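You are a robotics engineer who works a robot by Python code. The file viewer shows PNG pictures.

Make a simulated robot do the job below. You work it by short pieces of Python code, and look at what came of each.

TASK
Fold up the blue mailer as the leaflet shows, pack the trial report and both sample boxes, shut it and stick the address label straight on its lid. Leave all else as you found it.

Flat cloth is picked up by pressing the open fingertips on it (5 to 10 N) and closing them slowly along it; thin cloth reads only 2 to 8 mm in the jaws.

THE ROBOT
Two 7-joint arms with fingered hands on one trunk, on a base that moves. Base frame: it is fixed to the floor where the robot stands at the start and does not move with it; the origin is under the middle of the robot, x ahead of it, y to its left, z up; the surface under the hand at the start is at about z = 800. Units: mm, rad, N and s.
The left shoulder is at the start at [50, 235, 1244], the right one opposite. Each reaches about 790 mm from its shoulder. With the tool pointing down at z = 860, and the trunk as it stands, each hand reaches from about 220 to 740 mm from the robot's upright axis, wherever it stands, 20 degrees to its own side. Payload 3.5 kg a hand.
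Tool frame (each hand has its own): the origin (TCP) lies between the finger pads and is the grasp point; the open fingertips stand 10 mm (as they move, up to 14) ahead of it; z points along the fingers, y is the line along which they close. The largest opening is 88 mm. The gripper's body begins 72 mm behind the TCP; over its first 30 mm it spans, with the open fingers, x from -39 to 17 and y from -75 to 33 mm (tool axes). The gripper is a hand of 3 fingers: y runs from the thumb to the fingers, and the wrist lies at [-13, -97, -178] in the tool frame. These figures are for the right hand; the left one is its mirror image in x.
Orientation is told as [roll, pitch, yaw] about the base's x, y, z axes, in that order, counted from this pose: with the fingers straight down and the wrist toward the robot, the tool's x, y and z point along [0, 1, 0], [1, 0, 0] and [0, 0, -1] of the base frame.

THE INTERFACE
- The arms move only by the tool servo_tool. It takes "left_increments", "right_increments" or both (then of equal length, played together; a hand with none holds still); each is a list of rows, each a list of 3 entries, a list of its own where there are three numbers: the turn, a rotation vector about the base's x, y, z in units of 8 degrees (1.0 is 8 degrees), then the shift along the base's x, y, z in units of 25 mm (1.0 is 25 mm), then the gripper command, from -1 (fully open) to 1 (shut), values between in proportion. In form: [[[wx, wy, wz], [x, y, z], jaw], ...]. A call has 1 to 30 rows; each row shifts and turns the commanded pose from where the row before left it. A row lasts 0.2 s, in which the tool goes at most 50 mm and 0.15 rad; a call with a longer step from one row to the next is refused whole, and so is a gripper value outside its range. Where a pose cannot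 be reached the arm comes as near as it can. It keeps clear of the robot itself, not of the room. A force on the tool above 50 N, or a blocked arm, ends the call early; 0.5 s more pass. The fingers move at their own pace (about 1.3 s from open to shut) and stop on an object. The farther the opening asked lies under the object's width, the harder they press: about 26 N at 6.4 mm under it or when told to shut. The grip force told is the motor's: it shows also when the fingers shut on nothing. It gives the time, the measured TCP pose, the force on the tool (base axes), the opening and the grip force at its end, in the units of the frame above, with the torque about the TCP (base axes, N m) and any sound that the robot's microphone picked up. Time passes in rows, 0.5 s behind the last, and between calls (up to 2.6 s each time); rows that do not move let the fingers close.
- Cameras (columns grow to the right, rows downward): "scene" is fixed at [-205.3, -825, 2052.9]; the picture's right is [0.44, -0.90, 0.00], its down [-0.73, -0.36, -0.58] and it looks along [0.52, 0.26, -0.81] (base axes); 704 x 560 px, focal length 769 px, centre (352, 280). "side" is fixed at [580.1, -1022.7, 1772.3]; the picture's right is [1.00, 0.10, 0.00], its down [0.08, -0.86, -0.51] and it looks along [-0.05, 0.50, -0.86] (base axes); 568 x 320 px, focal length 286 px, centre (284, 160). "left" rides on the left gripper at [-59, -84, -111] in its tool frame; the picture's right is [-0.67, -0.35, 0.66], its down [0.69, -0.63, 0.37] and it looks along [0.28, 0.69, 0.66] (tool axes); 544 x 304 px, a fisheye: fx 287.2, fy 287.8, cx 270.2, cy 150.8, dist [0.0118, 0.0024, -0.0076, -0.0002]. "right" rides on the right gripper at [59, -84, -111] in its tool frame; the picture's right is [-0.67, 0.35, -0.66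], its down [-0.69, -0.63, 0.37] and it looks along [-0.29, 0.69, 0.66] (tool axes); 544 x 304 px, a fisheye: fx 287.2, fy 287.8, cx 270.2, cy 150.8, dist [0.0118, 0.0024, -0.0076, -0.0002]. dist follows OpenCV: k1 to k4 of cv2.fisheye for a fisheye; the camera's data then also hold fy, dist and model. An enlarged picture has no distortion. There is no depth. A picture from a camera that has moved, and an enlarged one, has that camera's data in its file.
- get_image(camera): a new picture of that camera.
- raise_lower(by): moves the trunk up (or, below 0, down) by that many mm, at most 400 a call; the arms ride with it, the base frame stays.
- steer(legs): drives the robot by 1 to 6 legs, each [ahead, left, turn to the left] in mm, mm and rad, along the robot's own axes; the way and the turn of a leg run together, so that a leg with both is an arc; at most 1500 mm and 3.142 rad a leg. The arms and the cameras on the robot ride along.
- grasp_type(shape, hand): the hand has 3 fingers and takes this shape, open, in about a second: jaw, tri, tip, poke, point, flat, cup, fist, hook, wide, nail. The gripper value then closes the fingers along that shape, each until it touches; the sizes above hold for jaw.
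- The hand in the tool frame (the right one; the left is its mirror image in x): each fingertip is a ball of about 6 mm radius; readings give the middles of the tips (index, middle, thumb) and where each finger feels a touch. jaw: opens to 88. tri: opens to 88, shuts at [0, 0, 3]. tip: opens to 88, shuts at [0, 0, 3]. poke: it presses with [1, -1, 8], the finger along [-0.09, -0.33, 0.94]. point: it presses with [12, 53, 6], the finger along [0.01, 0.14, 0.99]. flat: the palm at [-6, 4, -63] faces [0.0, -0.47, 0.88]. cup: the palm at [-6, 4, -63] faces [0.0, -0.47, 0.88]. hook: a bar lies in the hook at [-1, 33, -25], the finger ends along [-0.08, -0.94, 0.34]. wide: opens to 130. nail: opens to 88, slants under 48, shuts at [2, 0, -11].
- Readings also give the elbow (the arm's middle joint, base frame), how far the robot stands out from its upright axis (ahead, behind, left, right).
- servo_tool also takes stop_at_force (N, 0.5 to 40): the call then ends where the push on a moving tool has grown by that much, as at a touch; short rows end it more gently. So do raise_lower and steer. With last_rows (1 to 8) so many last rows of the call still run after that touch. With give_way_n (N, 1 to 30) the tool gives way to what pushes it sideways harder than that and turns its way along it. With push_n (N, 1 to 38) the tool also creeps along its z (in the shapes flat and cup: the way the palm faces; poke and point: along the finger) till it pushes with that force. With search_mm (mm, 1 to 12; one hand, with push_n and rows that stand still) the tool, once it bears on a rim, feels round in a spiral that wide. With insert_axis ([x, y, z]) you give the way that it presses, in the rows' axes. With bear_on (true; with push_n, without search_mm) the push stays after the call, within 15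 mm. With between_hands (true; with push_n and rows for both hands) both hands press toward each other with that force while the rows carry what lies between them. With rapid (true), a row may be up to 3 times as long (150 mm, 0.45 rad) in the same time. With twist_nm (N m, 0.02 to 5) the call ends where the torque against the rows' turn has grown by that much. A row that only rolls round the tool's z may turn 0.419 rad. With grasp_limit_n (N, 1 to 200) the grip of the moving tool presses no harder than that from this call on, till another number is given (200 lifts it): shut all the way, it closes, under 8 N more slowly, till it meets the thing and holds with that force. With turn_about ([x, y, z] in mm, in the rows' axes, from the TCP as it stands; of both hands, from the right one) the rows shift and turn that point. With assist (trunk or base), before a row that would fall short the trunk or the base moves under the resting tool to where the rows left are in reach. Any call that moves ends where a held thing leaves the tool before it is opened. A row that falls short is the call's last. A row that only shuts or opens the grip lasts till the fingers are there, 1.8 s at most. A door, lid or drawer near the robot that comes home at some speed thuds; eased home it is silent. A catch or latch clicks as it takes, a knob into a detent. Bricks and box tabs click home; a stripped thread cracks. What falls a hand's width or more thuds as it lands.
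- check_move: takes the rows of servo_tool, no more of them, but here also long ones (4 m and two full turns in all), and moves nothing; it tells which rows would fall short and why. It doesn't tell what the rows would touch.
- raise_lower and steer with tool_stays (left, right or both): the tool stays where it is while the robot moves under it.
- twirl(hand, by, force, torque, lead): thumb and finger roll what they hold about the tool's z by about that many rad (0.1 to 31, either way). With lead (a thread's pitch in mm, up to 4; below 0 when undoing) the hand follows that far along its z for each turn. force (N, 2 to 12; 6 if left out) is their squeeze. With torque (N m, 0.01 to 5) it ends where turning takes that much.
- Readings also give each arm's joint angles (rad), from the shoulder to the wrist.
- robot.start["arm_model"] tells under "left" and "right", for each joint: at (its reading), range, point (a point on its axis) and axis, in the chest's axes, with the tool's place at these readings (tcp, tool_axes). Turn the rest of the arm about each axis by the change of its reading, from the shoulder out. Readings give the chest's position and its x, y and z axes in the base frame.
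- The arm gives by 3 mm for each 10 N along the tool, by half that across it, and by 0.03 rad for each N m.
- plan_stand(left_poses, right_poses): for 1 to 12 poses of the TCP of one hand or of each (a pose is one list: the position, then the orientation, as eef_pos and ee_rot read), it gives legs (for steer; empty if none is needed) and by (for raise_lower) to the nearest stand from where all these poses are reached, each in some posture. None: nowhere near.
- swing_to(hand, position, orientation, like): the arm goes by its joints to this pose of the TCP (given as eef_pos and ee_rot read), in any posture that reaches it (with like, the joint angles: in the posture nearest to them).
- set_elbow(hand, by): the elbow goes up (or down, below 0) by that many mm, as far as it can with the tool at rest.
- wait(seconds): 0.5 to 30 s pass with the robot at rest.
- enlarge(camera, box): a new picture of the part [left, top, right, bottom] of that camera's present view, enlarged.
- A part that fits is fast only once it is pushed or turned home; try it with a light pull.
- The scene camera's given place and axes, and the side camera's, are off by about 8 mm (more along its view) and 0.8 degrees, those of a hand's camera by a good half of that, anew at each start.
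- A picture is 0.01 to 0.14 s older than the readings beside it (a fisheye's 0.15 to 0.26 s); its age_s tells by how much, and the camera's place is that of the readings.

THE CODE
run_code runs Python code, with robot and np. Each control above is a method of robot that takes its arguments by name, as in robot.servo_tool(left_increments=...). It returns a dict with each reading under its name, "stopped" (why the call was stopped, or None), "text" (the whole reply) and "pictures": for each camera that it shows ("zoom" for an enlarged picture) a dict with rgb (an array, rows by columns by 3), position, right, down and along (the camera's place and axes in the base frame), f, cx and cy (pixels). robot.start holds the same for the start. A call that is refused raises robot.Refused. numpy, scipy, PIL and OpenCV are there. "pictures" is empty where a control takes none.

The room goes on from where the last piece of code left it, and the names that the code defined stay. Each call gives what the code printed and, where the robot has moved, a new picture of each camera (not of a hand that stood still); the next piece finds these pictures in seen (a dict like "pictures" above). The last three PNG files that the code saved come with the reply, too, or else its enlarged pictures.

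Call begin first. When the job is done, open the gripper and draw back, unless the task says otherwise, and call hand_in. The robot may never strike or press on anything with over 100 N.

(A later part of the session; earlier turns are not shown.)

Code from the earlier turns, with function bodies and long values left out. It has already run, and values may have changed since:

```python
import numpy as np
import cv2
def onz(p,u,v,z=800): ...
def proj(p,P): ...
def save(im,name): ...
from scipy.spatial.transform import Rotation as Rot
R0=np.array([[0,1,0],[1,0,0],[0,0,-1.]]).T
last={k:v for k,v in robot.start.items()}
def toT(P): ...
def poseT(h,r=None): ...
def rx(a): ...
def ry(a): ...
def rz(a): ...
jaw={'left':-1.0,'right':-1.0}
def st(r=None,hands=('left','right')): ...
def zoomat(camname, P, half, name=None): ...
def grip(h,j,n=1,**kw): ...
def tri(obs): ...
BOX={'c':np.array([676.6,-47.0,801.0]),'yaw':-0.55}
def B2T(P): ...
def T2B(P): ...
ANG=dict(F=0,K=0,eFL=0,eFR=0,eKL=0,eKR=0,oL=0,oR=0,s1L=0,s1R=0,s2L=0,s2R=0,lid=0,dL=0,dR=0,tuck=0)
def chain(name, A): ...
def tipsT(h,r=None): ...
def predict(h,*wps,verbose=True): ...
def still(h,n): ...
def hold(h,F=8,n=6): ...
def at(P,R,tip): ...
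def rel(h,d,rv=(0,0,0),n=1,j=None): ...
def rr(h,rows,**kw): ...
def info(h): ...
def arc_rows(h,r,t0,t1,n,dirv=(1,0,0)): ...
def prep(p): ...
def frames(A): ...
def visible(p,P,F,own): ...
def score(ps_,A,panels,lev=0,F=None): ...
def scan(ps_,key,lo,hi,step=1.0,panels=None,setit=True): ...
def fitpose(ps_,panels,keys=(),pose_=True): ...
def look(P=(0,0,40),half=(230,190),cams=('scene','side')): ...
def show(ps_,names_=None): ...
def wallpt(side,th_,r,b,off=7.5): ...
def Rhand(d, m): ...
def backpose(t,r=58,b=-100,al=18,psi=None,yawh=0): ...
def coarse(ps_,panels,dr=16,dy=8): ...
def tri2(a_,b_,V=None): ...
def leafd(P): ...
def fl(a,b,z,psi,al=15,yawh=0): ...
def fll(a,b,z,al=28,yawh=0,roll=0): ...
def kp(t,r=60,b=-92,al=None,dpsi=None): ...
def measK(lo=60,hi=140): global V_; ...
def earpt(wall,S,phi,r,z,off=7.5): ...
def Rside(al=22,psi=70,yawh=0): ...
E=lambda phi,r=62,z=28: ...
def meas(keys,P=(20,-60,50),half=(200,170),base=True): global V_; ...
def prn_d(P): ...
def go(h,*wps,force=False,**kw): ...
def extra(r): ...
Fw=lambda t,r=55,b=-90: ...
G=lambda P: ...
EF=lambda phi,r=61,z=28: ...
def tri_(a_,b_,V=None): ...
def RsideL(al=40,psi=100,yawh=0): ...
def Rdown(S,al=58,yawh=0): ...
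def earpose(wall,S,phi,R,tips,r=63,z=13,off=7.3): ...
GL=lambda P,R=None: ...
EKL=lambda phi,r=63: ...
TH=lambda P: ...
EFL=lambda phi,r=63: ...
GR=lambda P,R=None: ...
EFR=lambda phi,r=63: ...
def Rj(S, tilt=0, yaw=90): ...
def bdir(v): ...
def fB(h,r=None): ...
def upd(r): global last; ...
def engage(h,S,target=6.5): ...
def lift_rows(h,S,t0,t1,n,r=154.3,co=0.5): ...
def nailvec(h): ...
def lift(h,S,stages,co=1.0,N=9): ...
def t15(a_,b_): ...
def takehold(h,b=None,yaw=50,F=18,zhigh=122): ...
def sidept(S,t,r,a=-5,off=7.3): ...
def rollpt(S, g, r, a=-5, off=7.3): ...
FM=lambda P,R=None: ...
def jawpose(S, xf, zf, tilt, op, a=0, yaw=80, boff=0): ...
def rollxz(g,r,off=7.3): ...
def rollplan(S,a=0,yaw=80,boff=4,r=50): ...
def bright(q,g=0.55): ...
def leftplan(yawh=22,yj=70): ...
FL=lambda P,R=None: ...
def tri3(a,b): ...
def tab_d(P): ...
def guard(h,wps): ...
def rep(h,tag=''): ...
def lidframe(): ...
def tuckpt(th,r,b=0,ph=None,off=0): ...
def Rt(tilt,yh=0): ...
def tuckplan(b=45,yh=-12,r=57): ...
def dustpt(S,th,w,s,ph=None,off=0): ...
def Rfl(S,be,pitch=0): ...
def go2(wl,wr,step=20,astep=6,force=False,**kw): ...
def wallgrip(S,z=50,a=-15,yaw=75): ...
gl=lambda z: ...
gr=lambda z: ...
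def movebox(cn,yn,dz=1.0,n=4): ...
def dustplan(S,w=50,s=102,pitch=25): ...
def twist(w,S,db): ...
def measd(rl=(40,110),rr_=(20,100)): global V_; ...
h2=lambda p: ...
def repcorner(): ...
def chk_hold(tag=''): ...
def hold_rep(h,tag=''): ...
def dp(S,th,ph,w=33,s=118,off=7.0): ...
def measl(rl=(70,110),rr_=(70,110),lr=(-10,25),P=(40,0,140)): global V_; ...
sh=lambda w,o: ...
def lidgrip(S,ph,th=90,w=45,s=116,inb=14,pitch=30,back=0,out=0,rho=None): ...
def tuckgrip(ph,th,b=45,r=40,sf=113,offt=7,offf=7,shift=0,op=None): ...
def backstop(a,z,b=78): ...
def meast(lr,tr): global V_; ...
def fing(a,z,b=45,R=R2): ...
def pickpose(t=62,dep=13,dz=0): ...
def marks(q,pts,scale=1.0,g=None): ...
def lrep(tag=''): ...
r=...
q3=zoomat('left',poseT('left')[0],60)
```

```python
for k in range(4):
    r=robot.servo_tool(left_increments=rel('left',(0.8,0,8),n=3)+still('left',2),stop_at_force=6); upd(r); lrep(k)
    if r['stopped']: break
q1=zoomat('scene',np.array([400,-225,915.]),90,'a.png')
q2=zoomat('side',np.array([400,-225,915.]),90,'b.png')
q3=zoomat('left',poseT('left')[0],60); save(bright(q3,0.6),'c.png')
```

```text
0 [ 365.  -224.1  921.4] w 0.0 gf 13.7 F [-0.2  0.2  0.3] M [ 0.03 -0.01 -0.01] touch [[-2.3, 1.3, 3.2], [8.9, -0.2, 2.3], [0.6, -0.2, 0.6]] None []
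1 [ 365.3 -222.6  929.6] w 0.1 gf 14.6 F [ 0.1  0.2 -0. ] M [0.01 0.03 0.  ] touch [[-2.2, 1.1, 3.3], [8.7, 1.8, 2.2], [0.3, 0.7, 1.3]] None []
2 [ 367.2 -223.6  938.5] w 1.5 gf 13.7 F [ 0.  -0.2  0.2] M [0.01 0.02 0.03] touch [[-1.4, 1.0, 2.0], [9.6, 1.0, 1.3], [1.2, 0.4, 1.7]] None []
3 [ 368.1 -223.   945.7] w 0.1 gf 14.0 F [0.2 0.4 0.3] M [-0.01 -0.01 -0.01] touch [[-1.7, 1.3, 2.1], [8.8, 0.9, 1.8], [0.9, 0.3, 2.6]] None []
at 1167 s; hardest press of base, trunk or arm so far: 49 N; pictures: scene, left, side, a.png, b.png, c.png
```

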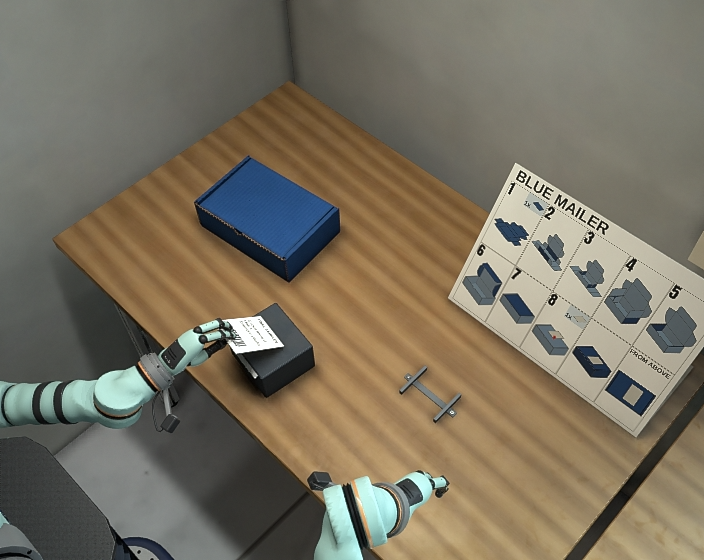

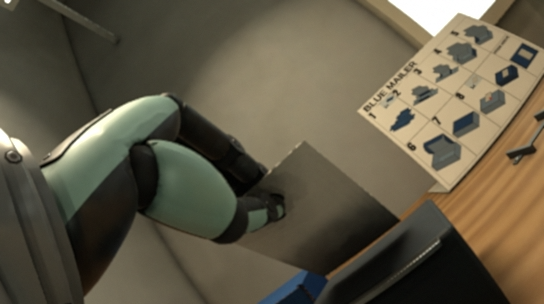

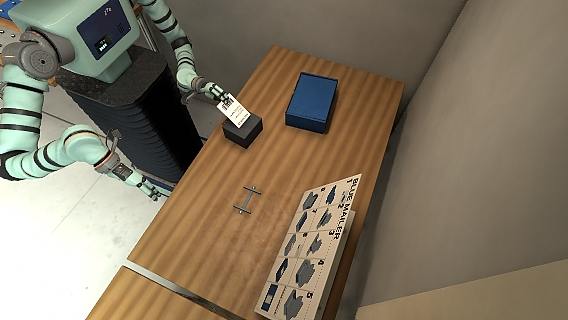

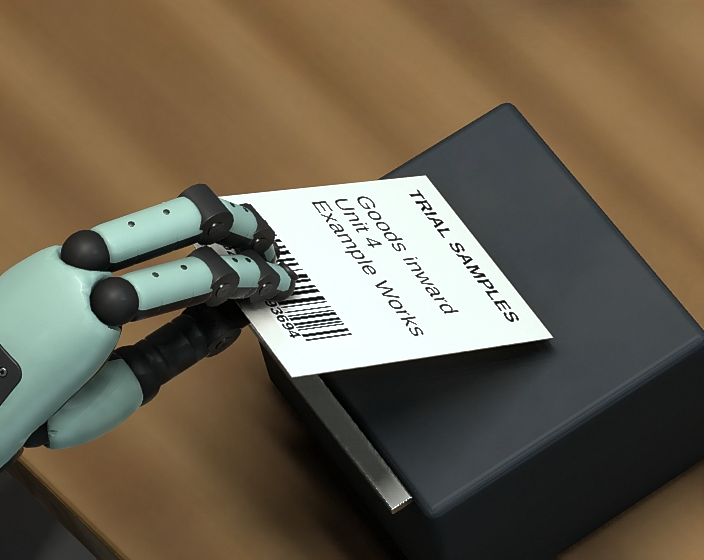

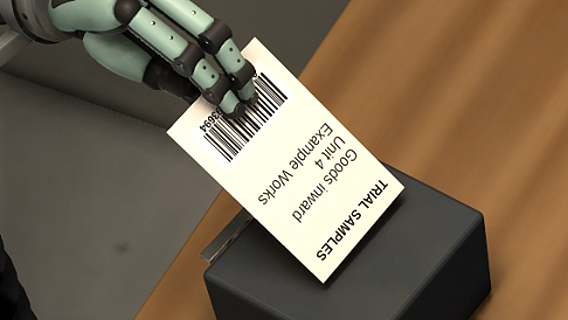

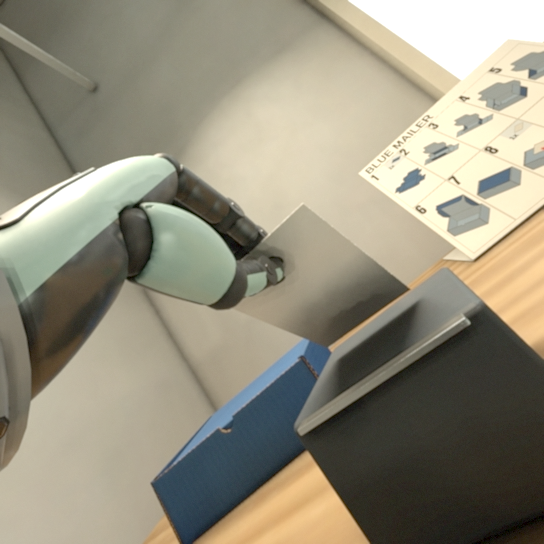

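```python
from scipy.optimize import least_squares
from scipy.ndimage import map_coordinates
fr=tri([(q1,(553,338)),(q2,(323,283))]); fl=tri([(q1,(426,176)),(q2,(405,190))]); nr=tri([(q1,(292,377)),(q2,(166,130))])
print(fr,fl,nr)
LW,LL=76.,114.
def lcorn(c,M): return np.array([c+M@np.array(x) for x in [(-LL/2,LW/2,0),(-LL/2,-LW/2,0),(LL/2,-LW/2,0),(LL/2,LW/2,0)]])  # nl,nr,fr,fl
def lfit(qs,c,M,rng=(8,4,2.5),flat=None,skip=None):
    c=np.array(c,float)
    for rg in rng:
        obs=[]
        C=lcorn(c,M)
        for qi,q in enumerate(qs):
            g=q['rgb'].astype(float).min(2) if q.get('model')!='fisheye' else q['rgb'].astype(float).mean(2)
            cc=proj(q,c)
            for e in range(4):
                A,B=C[e],C[(e+1)%4]
                for t in np.linspace(0.04,0.96,24):
                    if skip and skip(qi,e,t): continue
                    P=A+(B-A)*t; x=proj(q,P); d=proj(q,P+(B-A)*0.01)-x; d/=np.linalg.norm(d); n=np.array([d[1],-d[0]])
                    if n@(x-cc)<0: n=-n
                    s=np.arange(-rg*2,rg*2+.01,0.25)
                    pts=x[None]+s[:,None]*n[None]
                    if pts.min()<1 or pts[:,0].max()>g.shape[1]-2 or pts[:,1].max()>g.shape[0]-2: continue
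                    v=map_coordinates(g,[pts[:,1],pts[:,0]],order=1)
                    dv=v[:-8]-v[8:]; k=int(np.argmax(dv))
                    if dv[k]<70 or v[k]<190: continue
                    w=np.clip(dv-0.6*dv[k],0,None); w[np.abs(np.arange(len(w))-k)>10]=0
                    sk=(w*(s[:-8]+1)).sum()/w.sum()
                    obs.append((qi,e,t,x+sk*n,n))
        def res(z):
            c2=c+z[:3]; M2=Rot.from_rotvec(z[3:6]).as_matrix()@M; C2=lcorn(c2,M2); o=[]
            for qi,e,t,x,n in obs:
                o.append((proj(qs[qi],C2[e]+(C2[(e+1)%4]-C2[e])*t)-x)@n)
            return np.array(o)
        s_=least_squares(res,np.zeros(6),loss='soft_l1',f_scale=0.7,x_scale=[1,1,1,.01,.01,.01])
        c=c+s_.x[:3]; M=Rot.from_rotvec(s_.x[3:6]).as_matrix()@M
    return c,M,len(obs),float(np.median(np.abs(s_.fun)))
def lshow(c,M):
    e=Rot.from_matrix(M).as_euler('ZYX',degrees=True)
    p,R=poseT('left')
    print('c',np.round(c,1),'yaw,pitch(down+),roll',np.round(e,2),'\n corners',np.round(lcorn(c,M),1).tolist(),'\n tcp in label',np.round(M.T@(p-c),1),'label in tool',np.round(R.T@(c-p),1),np.round(Rot.from_matrix(R.T@M).as_rotvec(degrees=True),1))
x=fr[0]-nr[0]; x/=np.linalg.norm(x); y=fl[0]-fr[0]; y-=x*(x@y); y/=np.linalg.norm(y); M=np.stack([x,y,np.cross(x,y)],1)
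c=(fl[0]+nr[0])/2
print(np.linalg.norm(fr[0]-nr[0]),np.linalg.norm(fl[0]-fr[0]))
lc,lM,n_,e_=lfit([q1,q2],c,M,skip=lambda qi,e,t:(e==0 and t<0.8) or (qi==0 and e==3 and t>0.75)); print(n_,e_); lshow(lc,lM)
save(marks(q1,lcorn(lc,lM)),'a.png'); save(marks(q2,lcorn(lc,lM)),'b.png')
```

```text
(array([ 440.1, -269.7,  882.5]), [0.1, 0.1]) (array([ 453.6, -194.6,  883.7]), [0.5, 0.5]) (array([ 352. , -257. ,  955.2]), [0.3, 0.3])
114.92688980390973 76.3131705539745
146 0.28787652360578264
c [ 402.7 -226.1  920.2] yaw,pitch(down+),roll [-8.14 38.87  2.91] 
 corners [[365.3, -182.4, 957.5], [352.2, -257.2, 954.5], [440.1, -269.7, 882.9], [453.2, -194.9, 885.9]] 
 tcp in label [-43.   -2.   -1.8] label in tool [ 2.4 -6.4 42.5] [-59.7 -61.7 -72.3]
at 1167 s; hardest press of base, trunk or arm so far: 49 N; pictures: a.png, b.png
```

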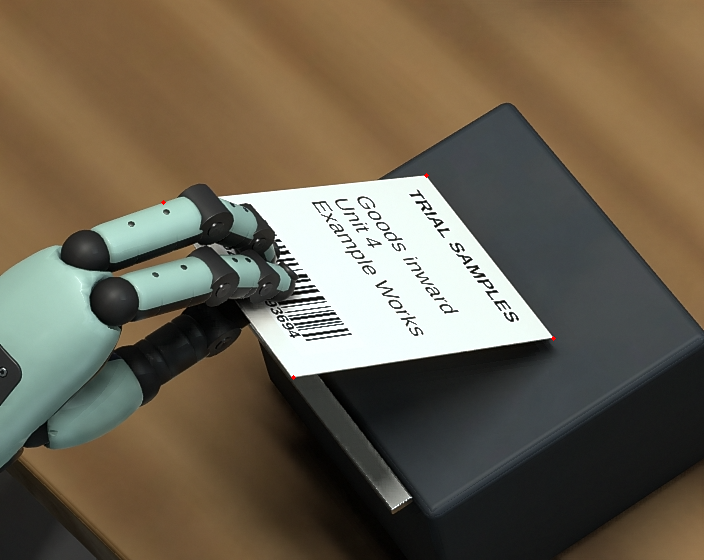

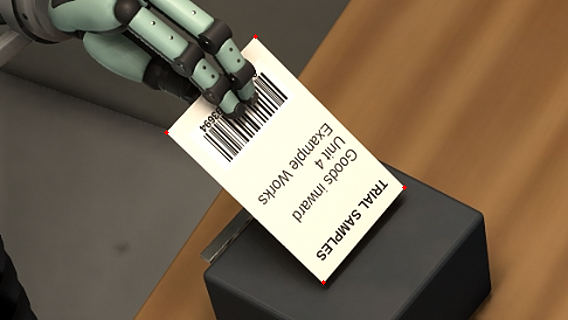

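```python
p,R=poseT('left')
Ltool=(R.T@(lc-p),R.T@lM)
wps=[(np.array([368,-223,995.]),R,1.0),(np.array([362,-35,1000.]),rz(BOX['yaw']-1.2)@ry(-60)@R0,1.0)]
o=predict('left',*wps,verbose=True)
print(guard('left',wps))
print(BOX, ANG)
```

```text
left err 0.000 elbow [ -2.  36. 903.] wrist [ 169. -176.  994.] q [ 0.31  0.18 -0.72  1.98 -0.82 -0.89  1.36]
left err 0.000 elbow [-60. 127. 915.] wrist [ 158.  -36. 1007.] q [ 0.1   0.45 -0.42  2.22 -0.62 -0.92  1.35]
[]
{'c': array([643.3 ,  -1.73, 800.  ]), 'yaw': np.float64(5.843752863329934)} {'F': np.float64(89.59038438202097), 'K': 90, 'eFL': 90, 'eFR': 90, 'eKL': 90, 'eKR': 90, 'oL': 90, 'oR': 90, 's1L': 90, 's1R': 90, 's2L': 90, 's2R': 90, 'lid': np.float64(91.56657262519862), 'dL': 90, 'dR': 90, 'tuck': 90}
at 1167 s; hardest press of base, trunk or arm so far: 49 N; pictures: none, as the robot has not moved
```

```python
r=go('left',wps[0],step=8); lrep('up')
r=go('left',wps[1],step=14,astep=2); lrep('lane')
p,R=poseT('left')
q1=zoomat('scene',p+[35,0,-25],100); q2=zoomat('side',p+[35,0,-25],100)
def lmeas(c0,M0,qs=None,**k):
    global q1,q2
    if qs is None:
        q1=zoomat('scene',c0,90); q2=zoomat('side',c0,90); qs=[q1,q2]
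    c,M,n_,e_=lfit(qs,c0,M0,**k); print('n',n_,'err',round(e_,2)); lshow(c,M)
    save(marks(qs[0],lcorn(c,M)),'a.png'); save(marks(qs[1],lcorn(c,M)),'b.png')
    return c,M
sk=lambda qi,e,t:(e==0 and t<0.8) or (qi==0 and e==3 and t>0.7)
lc,lM=lmeas(p+R@Ltool[0],R@Ltool[1],skip=sk)
```

```text
L p [ 367.5 -222.5  994.6] rpy [  0.5 -62.1  -9.6] F [-0.8 -0.1 -0.1] w 0.2 gf 13.9 elb [  4.  43. 906.] q [ 0.33  0.21 -0.74  1.98 -0.81 -0.93  1.4 ]
  > left_touch: [[-2.2, 1.9, 1.8], [8.1, 1.3, 1.8], [1.0, -1.0, 1.8]]
up [ 367.5 -222.5  994.6] w 0.2 gf 13.9 F [-0.8 -0.1 -0.1] M [-0.01 -0.   -0.03] touch [[-2.2, 1.9, 1.8], [8.1, 1.3, 1.8], [1.0, -1.0, 1.8]] None []
L p [ 362.7  -37.8 1000.7] rpy [ -0.1 -60.1   4.6] F [-0.4  0.8 -0.2] w 1.9 gf 14.0 elb [-52. 135. 923.] q [ 0.12  0.5  -0.46  2.22 -0.63 -0.97  1.42]
  > left_touch: [[-2.6, 0.3, 2.6], [9.1, 1.1, 1.4], [0.9, 0.5, 2.6]]
lane [ 362.7  -37.8 1000.7] w 1.9 gf 14.0 F [-0.4  0.8 -0.2] M [-0.04  0.02  0.02] touch [[-2.6, 0.3, 2.6], [9.1, 1.1, 1.4], [0.9, 0.5, 2.6]] None []
n 142 err 0.12
c [396.  -31.3 973.9] yaw,pitch(down+),roll [ 6.14 39.69  2.62] 
 corners [[349.4, 1.9, 1011.6], [355.4, -73.8, 1009.0], [442.6, -64.5, 936.2], [436.7, 11.3, 938.8]] 
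 tcp in label [-43.1  -2.9  -0.8] label in tool [ 3.8 -6.4 42.5] [-61.3 -62.1 -71.6]
at 1172 s; hardest press of base, trunk or arm so far: 49 N; pictures: scene, left, side, a.png, b.png
```

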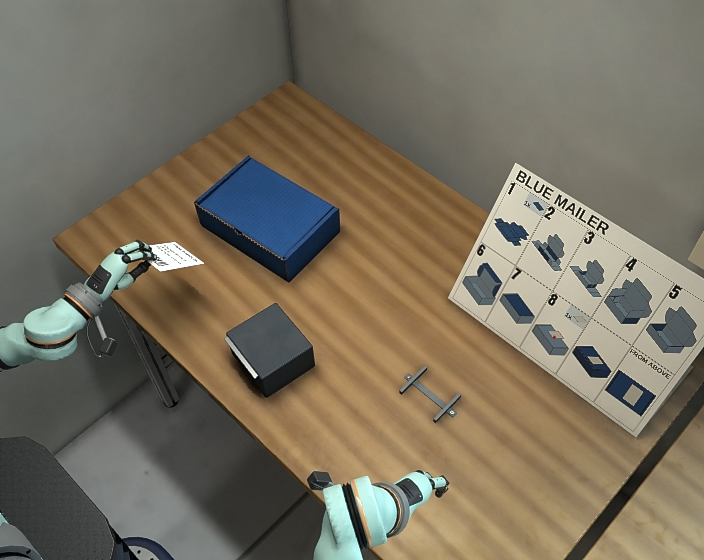

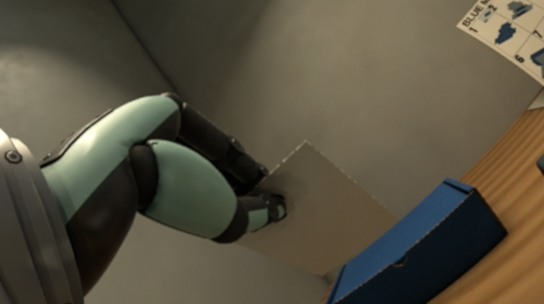

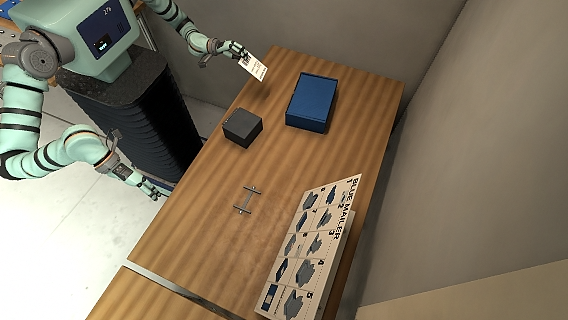

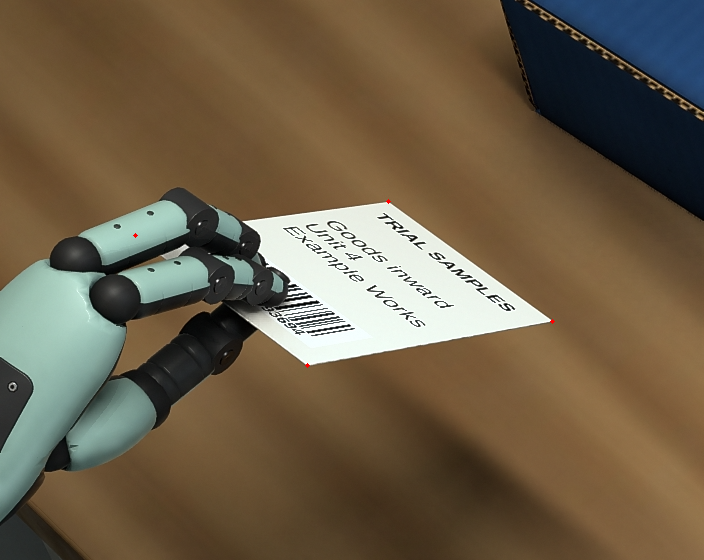

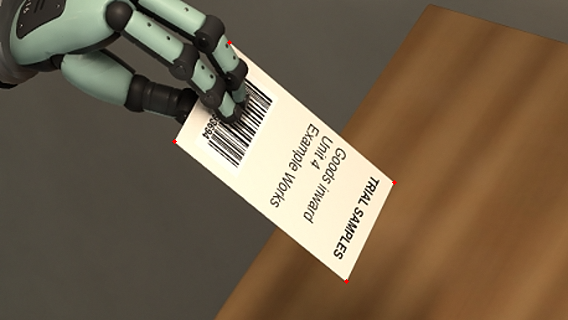

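```python
z=robot.enlarge(camera='scene',box=[590,335,690,440])['pictures']['zoom']; save(z['rgb'],'a.png')
z=robot.enlarge(camera='scene',box=[520,285,630,390])['pictures']['zoom']; save(z['rgb'],'b.png')
qb=zoomat('scene',B2T(np.array([0,0,60.])),130,'c.png')
```

```text
at 1172 s; hardest press of base, trunk or arm so far: 49 N; pictures: a.png, b.png, c.png
```

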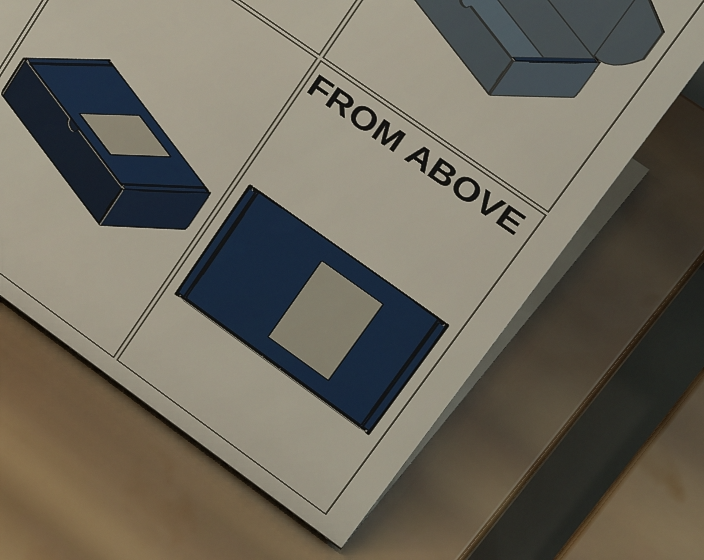

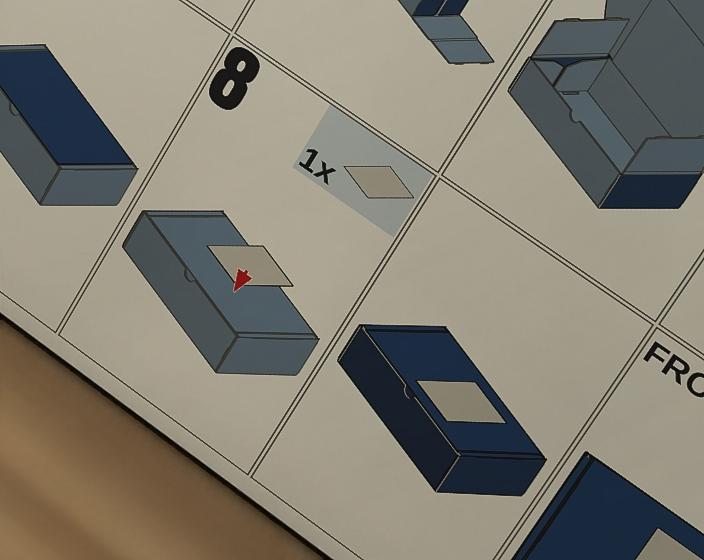

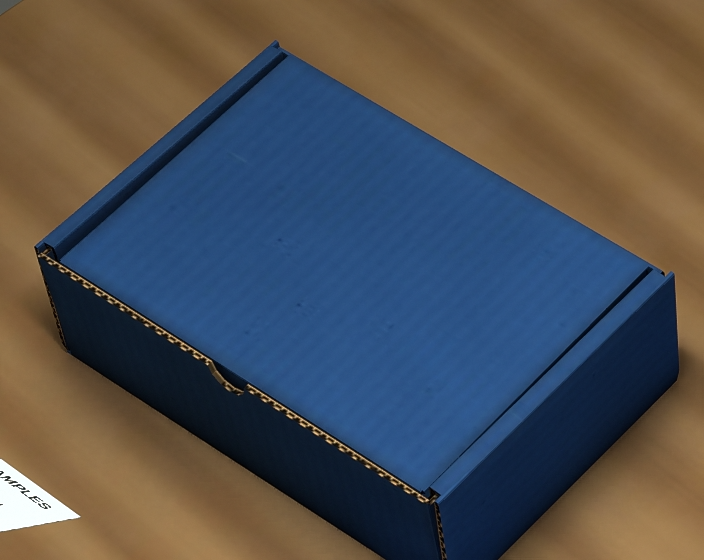

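```python
qs_=zoomat('side',B2T(np.array([0,0,60.])),120,'b.png')
save(cv2.resize(bright(qs_,0.7),None,fx=2,fy=2,interpolation=cv2.INTER_CUBIC),'b.png')
for nm,px,z in [('lid BL',(288,55),875.5),('lid BR',(652,270),875.5),('lid FR',(421,490),872),('lid FL',(60,262),872),('box BL',(276,41),876),('box BR',(675,274),876),('box FR',(438,503),876),('box FL',(35,246),876)]:
    P=onz(qb,*px,z=z); print(nm,np.round(P,1),np.round(T2B(P),1))
H=cv2.getPerspectiveTransform(np.float32([(250,185),(448,325),(369,434),(176,294)]),np.float32([(1,1),(1,-1),(-1,-1),(-1,1)]))
lp=cv2.perspectiveTransform(np.float32([[(322,262),(382,304),(330,379),(269,336)]]),H)[0]; print(lp, lp.mean(0))
```

```text
lid BL [711.3 116.9 875.5] [ 79.8 111.1  75.5]
lid BR [ 732.8 -106.2  875.5] [  78.4 -113.1   75.5]
lid FR [ 576.5 -117.9  872. ] [ -78.3 -108.7   72. ]
lid FL [553.9  99.5 872. ] [-78.6 109.8  72. ]
box BL [713.4 127.7 876. ] [ 82.9 121.6  76. ]
box BR [ 737.9 -115.9  876. ] [  82.4 -123.2   76. ]
box FR [ 574.8 -130.9  876. ] [ -81.3 -121.5   76. ]
box FL [550.6 112.3 876. ] [-80.6 122.9  76. ]
[[ 0.68  0.14]
 [ 0.69 -0.46]
 [-0.67 -0.47]
 [-0.69  0.15]] [ 0.   -0.16]
at 1172 s; hardest press of base, trunk or arm so far: 49 N; pictures: b.png
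```

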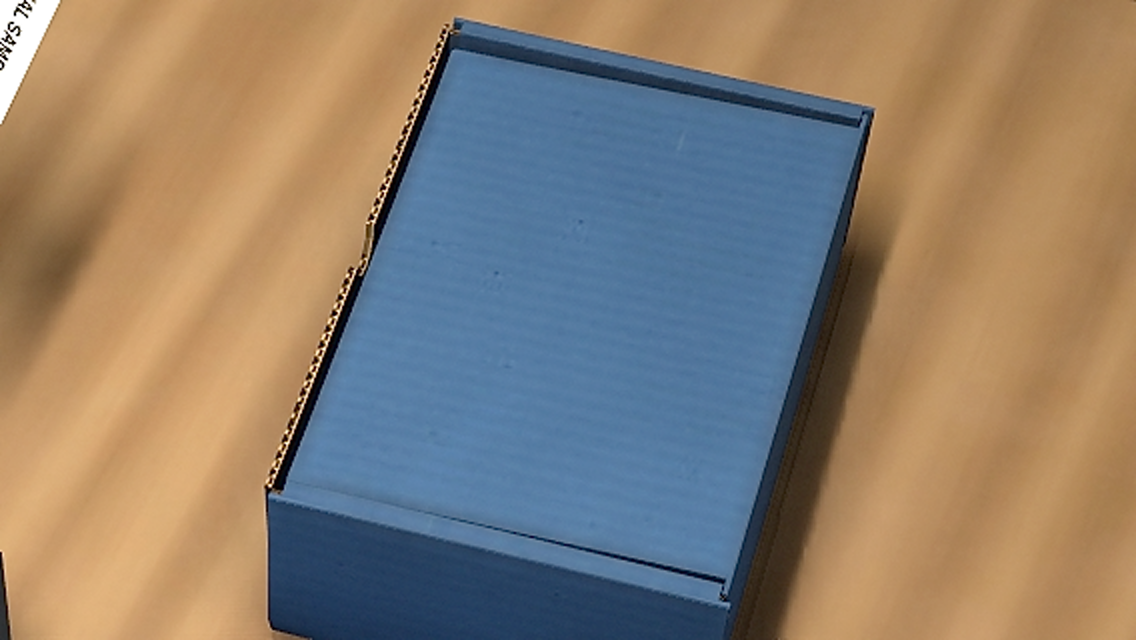

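```python
def robT(): 
    x,y,h=last['robot x, y, heading']; return np.round(toT([x,y,0])[:2],1),round(h+0.295,3)
print(robT())
d=105-robT()[0][0]
r=robot.steer(legs=[[float(d),0,0]],stop_at_force=15); upd(r); print(r['stopped'],robT()); st(); lrep()
p,R=poseT('left')
lc,lM=lmeas(p+R@Ltool[0],R@Ltool[1],skip=sk)
```

```text
(array([-129.8, -233.7]), -0.007)
None (array([ 101. , -234.1]), -0.002)
L p [ 595.8  -37.1 1001.9] rpy [ -0.1 -60.1   4.6] F [ 0.3 -0.3  0. ] w 1.8 gf 14.4 elb [177. 133. 920.] q [ 0.12  0.49 -0.46  2.22 -0.63 -0.97  1.42]
R p [ 571.1 -641.6  998.6] rpy [ 0.2  0.1 -9.6] F [-0.3  0.5 -0.8] w 83.7 gf 0.2 elb [ 227. -735. 1059.] q [ 0.32  1.07  0.07  2.    1.41 -1.8   1.14]
 [ 595.8  -37.1 1001.9] w 1.8 gf 14.4 F [ 0.3 -0.3  0. ] M [-0.   -0.03  0.03] touch [[-1.2, -0.2, 2.6], [8.2, 1.2, 0.9], [1.1, 0.3, 1.5]] None []
n 131 err 0.13
c [629.4 -30.5 973.3] yaw,pitch(down+),roll [ 6.28 39.56  3.22] 
 corners [[582.9, 2.5, 1011.2], [588.5, -73.2, 1007.9], [675.9, -63.6, 935.3], [670.3, 12.2, 938.6]] 
 tcp in label [-44.5  -2.8   0.5] label in tool [ 3.9 -7.9 43.7] [-61.  -62.4 -71.1]
at 1177 s; hardest press of base, trunk or arm so far: 49 N; pictures: scene, right, left, side, a.png, b.png
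```

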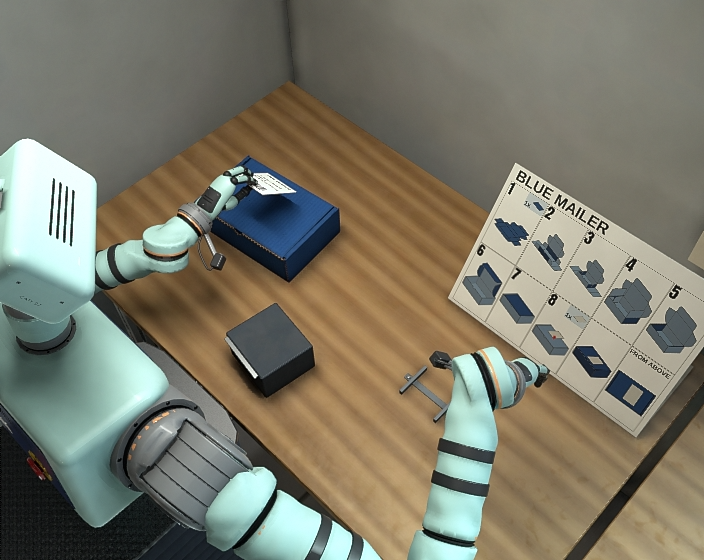

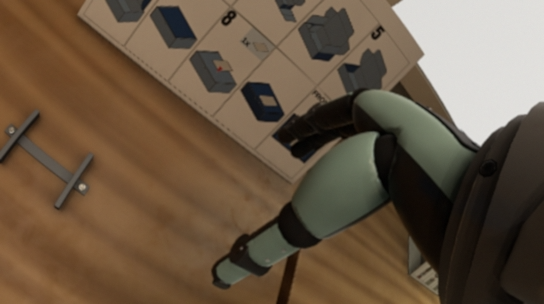

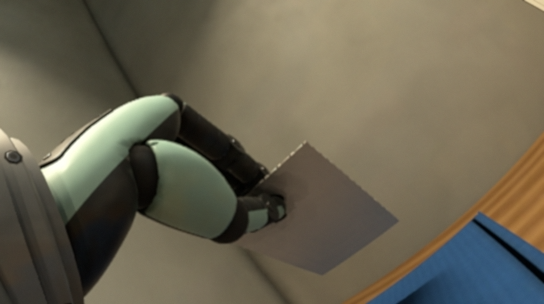

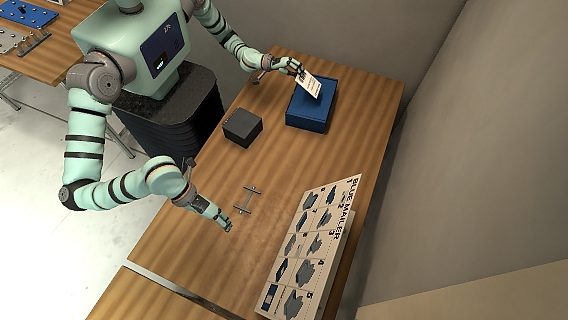

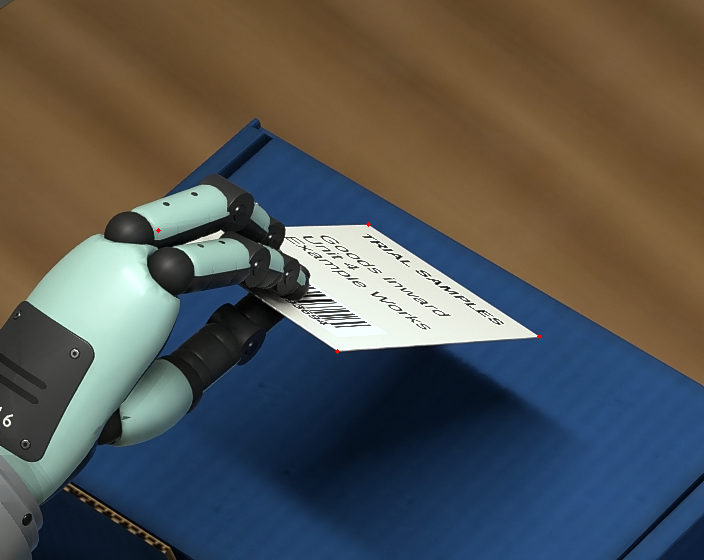

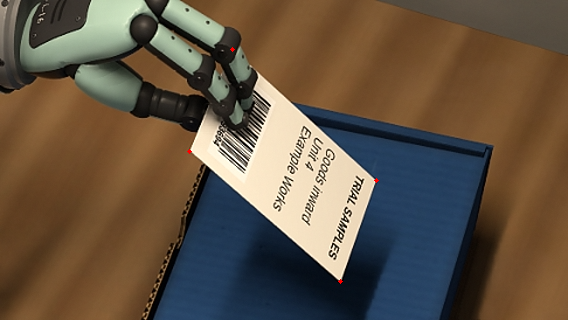

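```python
Rl=rz(BOX['yaw']-0.4)@rx(0.3)@ry(-60)@R0
def arcP(th,b=-22.5,da=0): return B2T(np.array([57+da-100*np.cos(np.radians(th)),b,75+100*np.sin(np.radians(th))]))
path=[(arcP(39.5)+[0,0,8],Rl,1.0)]+[(arcP(t),Rl,1.0) for t in (39.5,30,20,12,8)]
predict('left',*path,verbose=True); print(guard('left',path))
r=go('left',path[0],step=10,astep=2); lrep()
p,R=poseT('left')
lc,lM=lmeas(p+R@Ltool[0],R@Ltool[1],skip=sk); print(np.round(T2B(lcorn(lc,lM)),1))
```

```text
left err 0.000 elbow [183. 128. 918.] wrist [421. -30. 952.] q [ 0.13  0.46 -0.46  1.98 -0.86 -0.84  1.61]
left err 0.001 elbow [181. 126. 917.] wrist [421. -30. 944.] q [ 0.13  0.46 -0.46  1.96 -0.9  -0.82  1.64]
left err 0.000 elbow [170. 124. 915.] wrist [412. -31. 930.] q [ 0.09  0.45 -0.47  1.95 -0.98 -0.81  1.7 ]
left err 0.000 elbow [161. 122. 913.] wrist [404. -32. 914.] q [ 0.07  0.44 -0.49  1.92 -1.06 -0.8   1.77]
left err 0.000 elbow [157. 120. 912.] wrist [401. -32. 901.] q [ 0.05  0.43 -0.5   1.88 -1.13 -0.8   1.83]
left err 0.001 elbow [155. 119. 912.] wrist [399. -32. 894.] q [ 0.05  0.43 -0.5   1.86 -1.17 -0.8   1.87]
[]
L p [624.9 -26.8 945.2] rpy [  0.7 -60.    4.9] F [-0.4  0.4  0.5] w 1.8 gf 13.5 elb [180. 126. 916.] q [ 0.14  0.46 -0.46  1.98 -0.86 -0.84  1.61]
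  > left_touch: [[-2.0, -0.3, 2.0], [8.4, 1.1, 1.1], [0.8, 0.1, 2.6]]
 [624.9 -26.8 945.2] w 1.8 gf 13.5 F [-0.4  0.4  0.5] M [-0.04  0.02  0.  ] touch [[-2.0, -0.3, 2.0], [8.4, 1.1, 1.1], [0.8, 0.1, 2.6]] None []
n 119 err 0.14
c [658.5 -19.  917.8] yaw,pitch(down+),roll [ 7.56 39.79  3.68] 
 corners [[611.7, 13.0, 956.1], [618.5, -62.6, 952.4], [705.4, -51.1, 879.4], [698.5, 24.5, 883.1]] 
 tcp in label [-44.   -3.3  -0.7] label in tool [ 4.3 -6.7 43.4] [-60.9 -62.2 -71.3]
[[-30.   17.9 156.1]
 [-30.8 -58.  152.4]
 [ 56.7 -55.4  79.4]
 [ 57.6  20.5  83.1]]
at 1179 s; hardest press of base, trunk or arm so far: 49 N; pictures: scene, left, side, a.png, b.png
```

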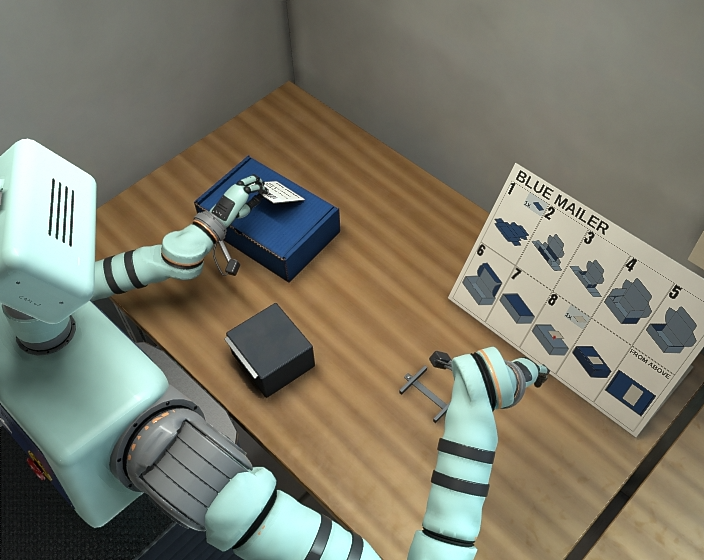

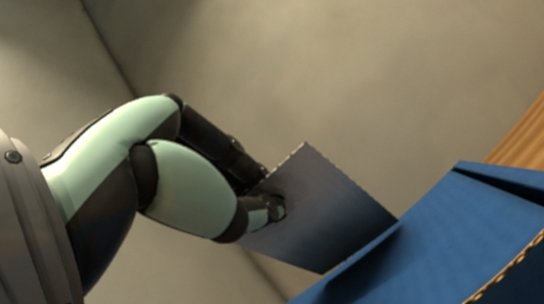

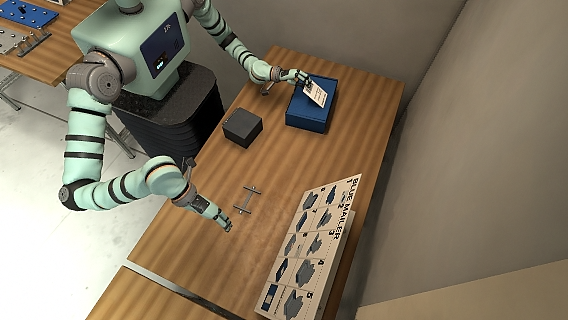

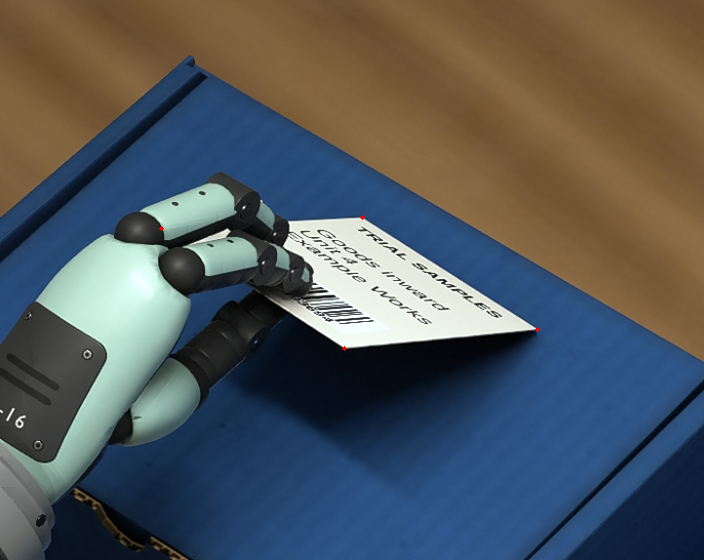

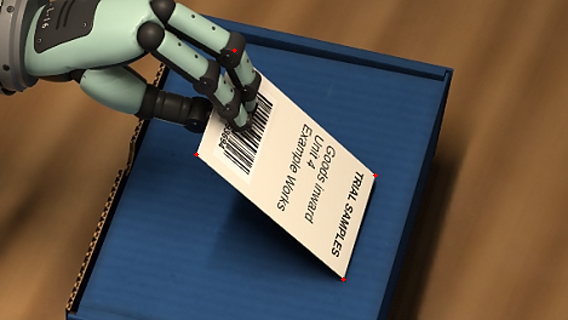

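```python
Rl=rz(BOX['yaw']-0.4)@rx(-1.5)@ry(-60)@R0
r=go('left',(arcP(39.5)+[0,0,4],Rl,1.0),(arcP(39.5),Rl,1.0),(arcP(32),Rl,1.0),(arcP(25),Rl,1.0),step=2.5,astep=1,stop_at_force=4); lrep()
def lguess(th,b=-20): 
    M=rz(BOX['yaw'])@ry(th); far=B2T(np.array([57,b,75.3])); return far-M[:,0]*57,M
lc,lM=lmeas(*lguess(25),skip=sk); print(np.round(T2B(lcorn(lc,lM)),1))
```

```text
L p [612.1 -25.3 917. ] rpy [ -3.3 -60.3   8.4] F [ 0.1 -0.6 -0.7] w 1.9 gf 13.6 elb [164. 118. 911.] q [ 0.08  0.43 -0.47  1.93 -1.04 -0.79  1.76]
  > left_touch: [[-1.8, 0.6, 2.9], [9.1, 1.1, 1.5], [0.7, -1.1, 1.3]]
 [612.1 -25.3 917. ] w 1.9 gf 13.6 F [ 0.1 -0.6 -0.7] M [-0.   -0.02 -0.01] touch [[-1.8, 0.6, 2.9], [9.1, 1.1, 1.5], [0.7, -1.1, 1.3]] None []
n 137 err 0.17
c [652.5 -20.6 899.6] yaw,pitch(down+),roll [ 5.51 23.5   0.02] 
 corners [[596.8, 12.2, 922.3], [604.1, -63.4, 922.3], [708.1, -53.4, 876.8], [700.9, 22.3, 876.9]] 
 tcp in label [-44.2  -0.8  -0.2] label in tool [ 1.3  5.  43.9] [-73.  -74.  -64.6]
[[-44.8  18.6 122.3]
 [-45.3 -57.4 122.3]
 [ 59.2 -58.   76.8]
 [ 59.7  18.   76.9]]
at 1183 s; hardest press of base, trunk or arm so far: 49 N; pictures: scene, left, side, a.png, b.png
```

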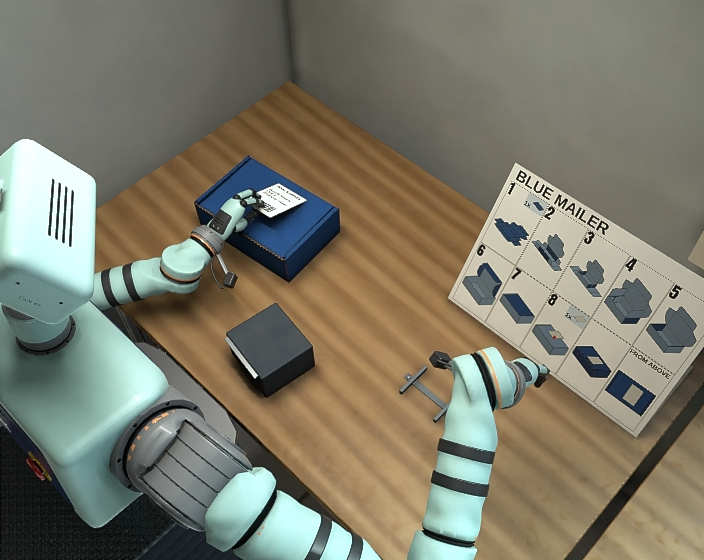

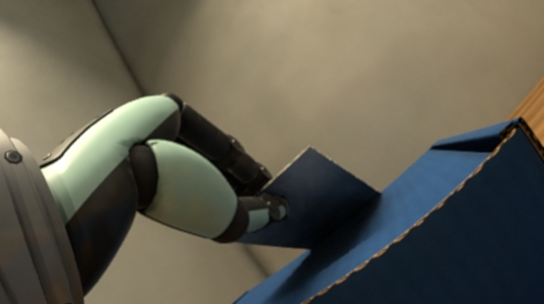

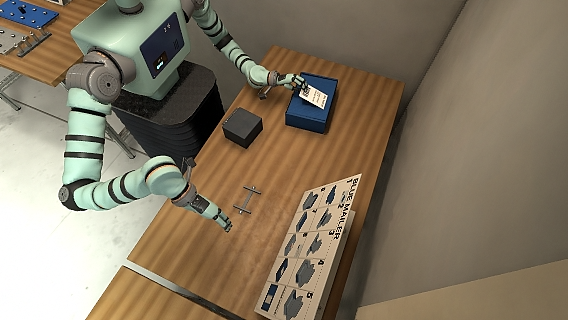

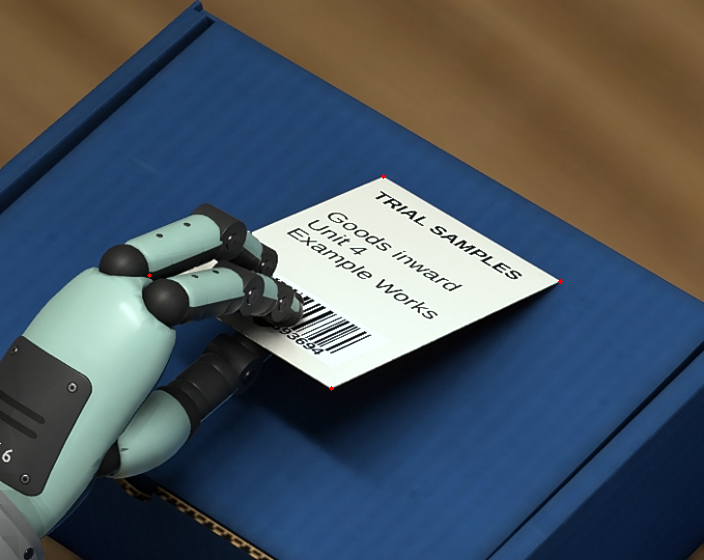

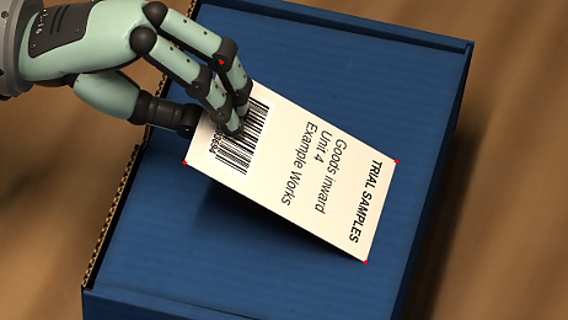

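```python
r=go('left',(arcP(19,da=-1.5),Rl,1.0),(arcP(13,da=-2),Rl,1.0),step=2,astep=1,stop_at_force=3); lrep()
lc,lM=lmeas(*lguess(12),skip=sk); print(np.round(T2B(lcorn(lc,lM)),1)); print(np.round(T2B(tipsT('left')),1))
q3=zoomat('left',poseT('left')[0],55); save(bright(q3,0.6),'c.png')
```

```text
L p [602.9 -30.4 897.4] rpy [ -2.8 -59.6   8. ] F [0.1 0.1 0.3] w 0.8 gf 14.1 elb [156. 114. 911.] q [ 0.05  0.43 -0.5   1.9  -1.1  -0.81  1.84]
  > left_touch: [[-3.9, 0.8, 4.5], [10.9, 1.1, 4.0], [0.5, -0.9, 1.0]]
 [602.9 -30.4 897.4] w 0.8 gf 14.1 F [0.1 0.1 0.3] M [ 0.02 -0.04  0.  ] touch [[-3.9, 0.8, 4.5], [10.9, 1.1, 4.0], [0.5, -0.9, 1.0]] None []
n 139 err 0.15
c [645.8 -23.3 887.9] yaw,pitch(down+),roll [ 6.59 11.34  0.03] 
 corners [[585.9, 8.1, 899.1], [594.6, -67.4, 899.1], [705.7, -54.6, 876.7], [696.9, 20.9, 876.7]] 
 tcp in label [-44.5  -2.2   0.8] label in tool [ 3.2 13.8 42.2] [-82.9 -82.3 -57.4]
[[-56.1  15.6  99.1]
 [-55.1 -60.4  99.1]
 [ 56.7 -58.9  76.7]
 [ 55.7  17.   76.7]]
[[-39.1 -28.1  98.8]
 [-38.8 -15.1 100. ]
 [-44.5 -24.9  92.1]]
at 1185 s; hardest press of base, trunk or arm so far: 49 N; pictures: scene, left, side, a.png, b.png, c.png
```

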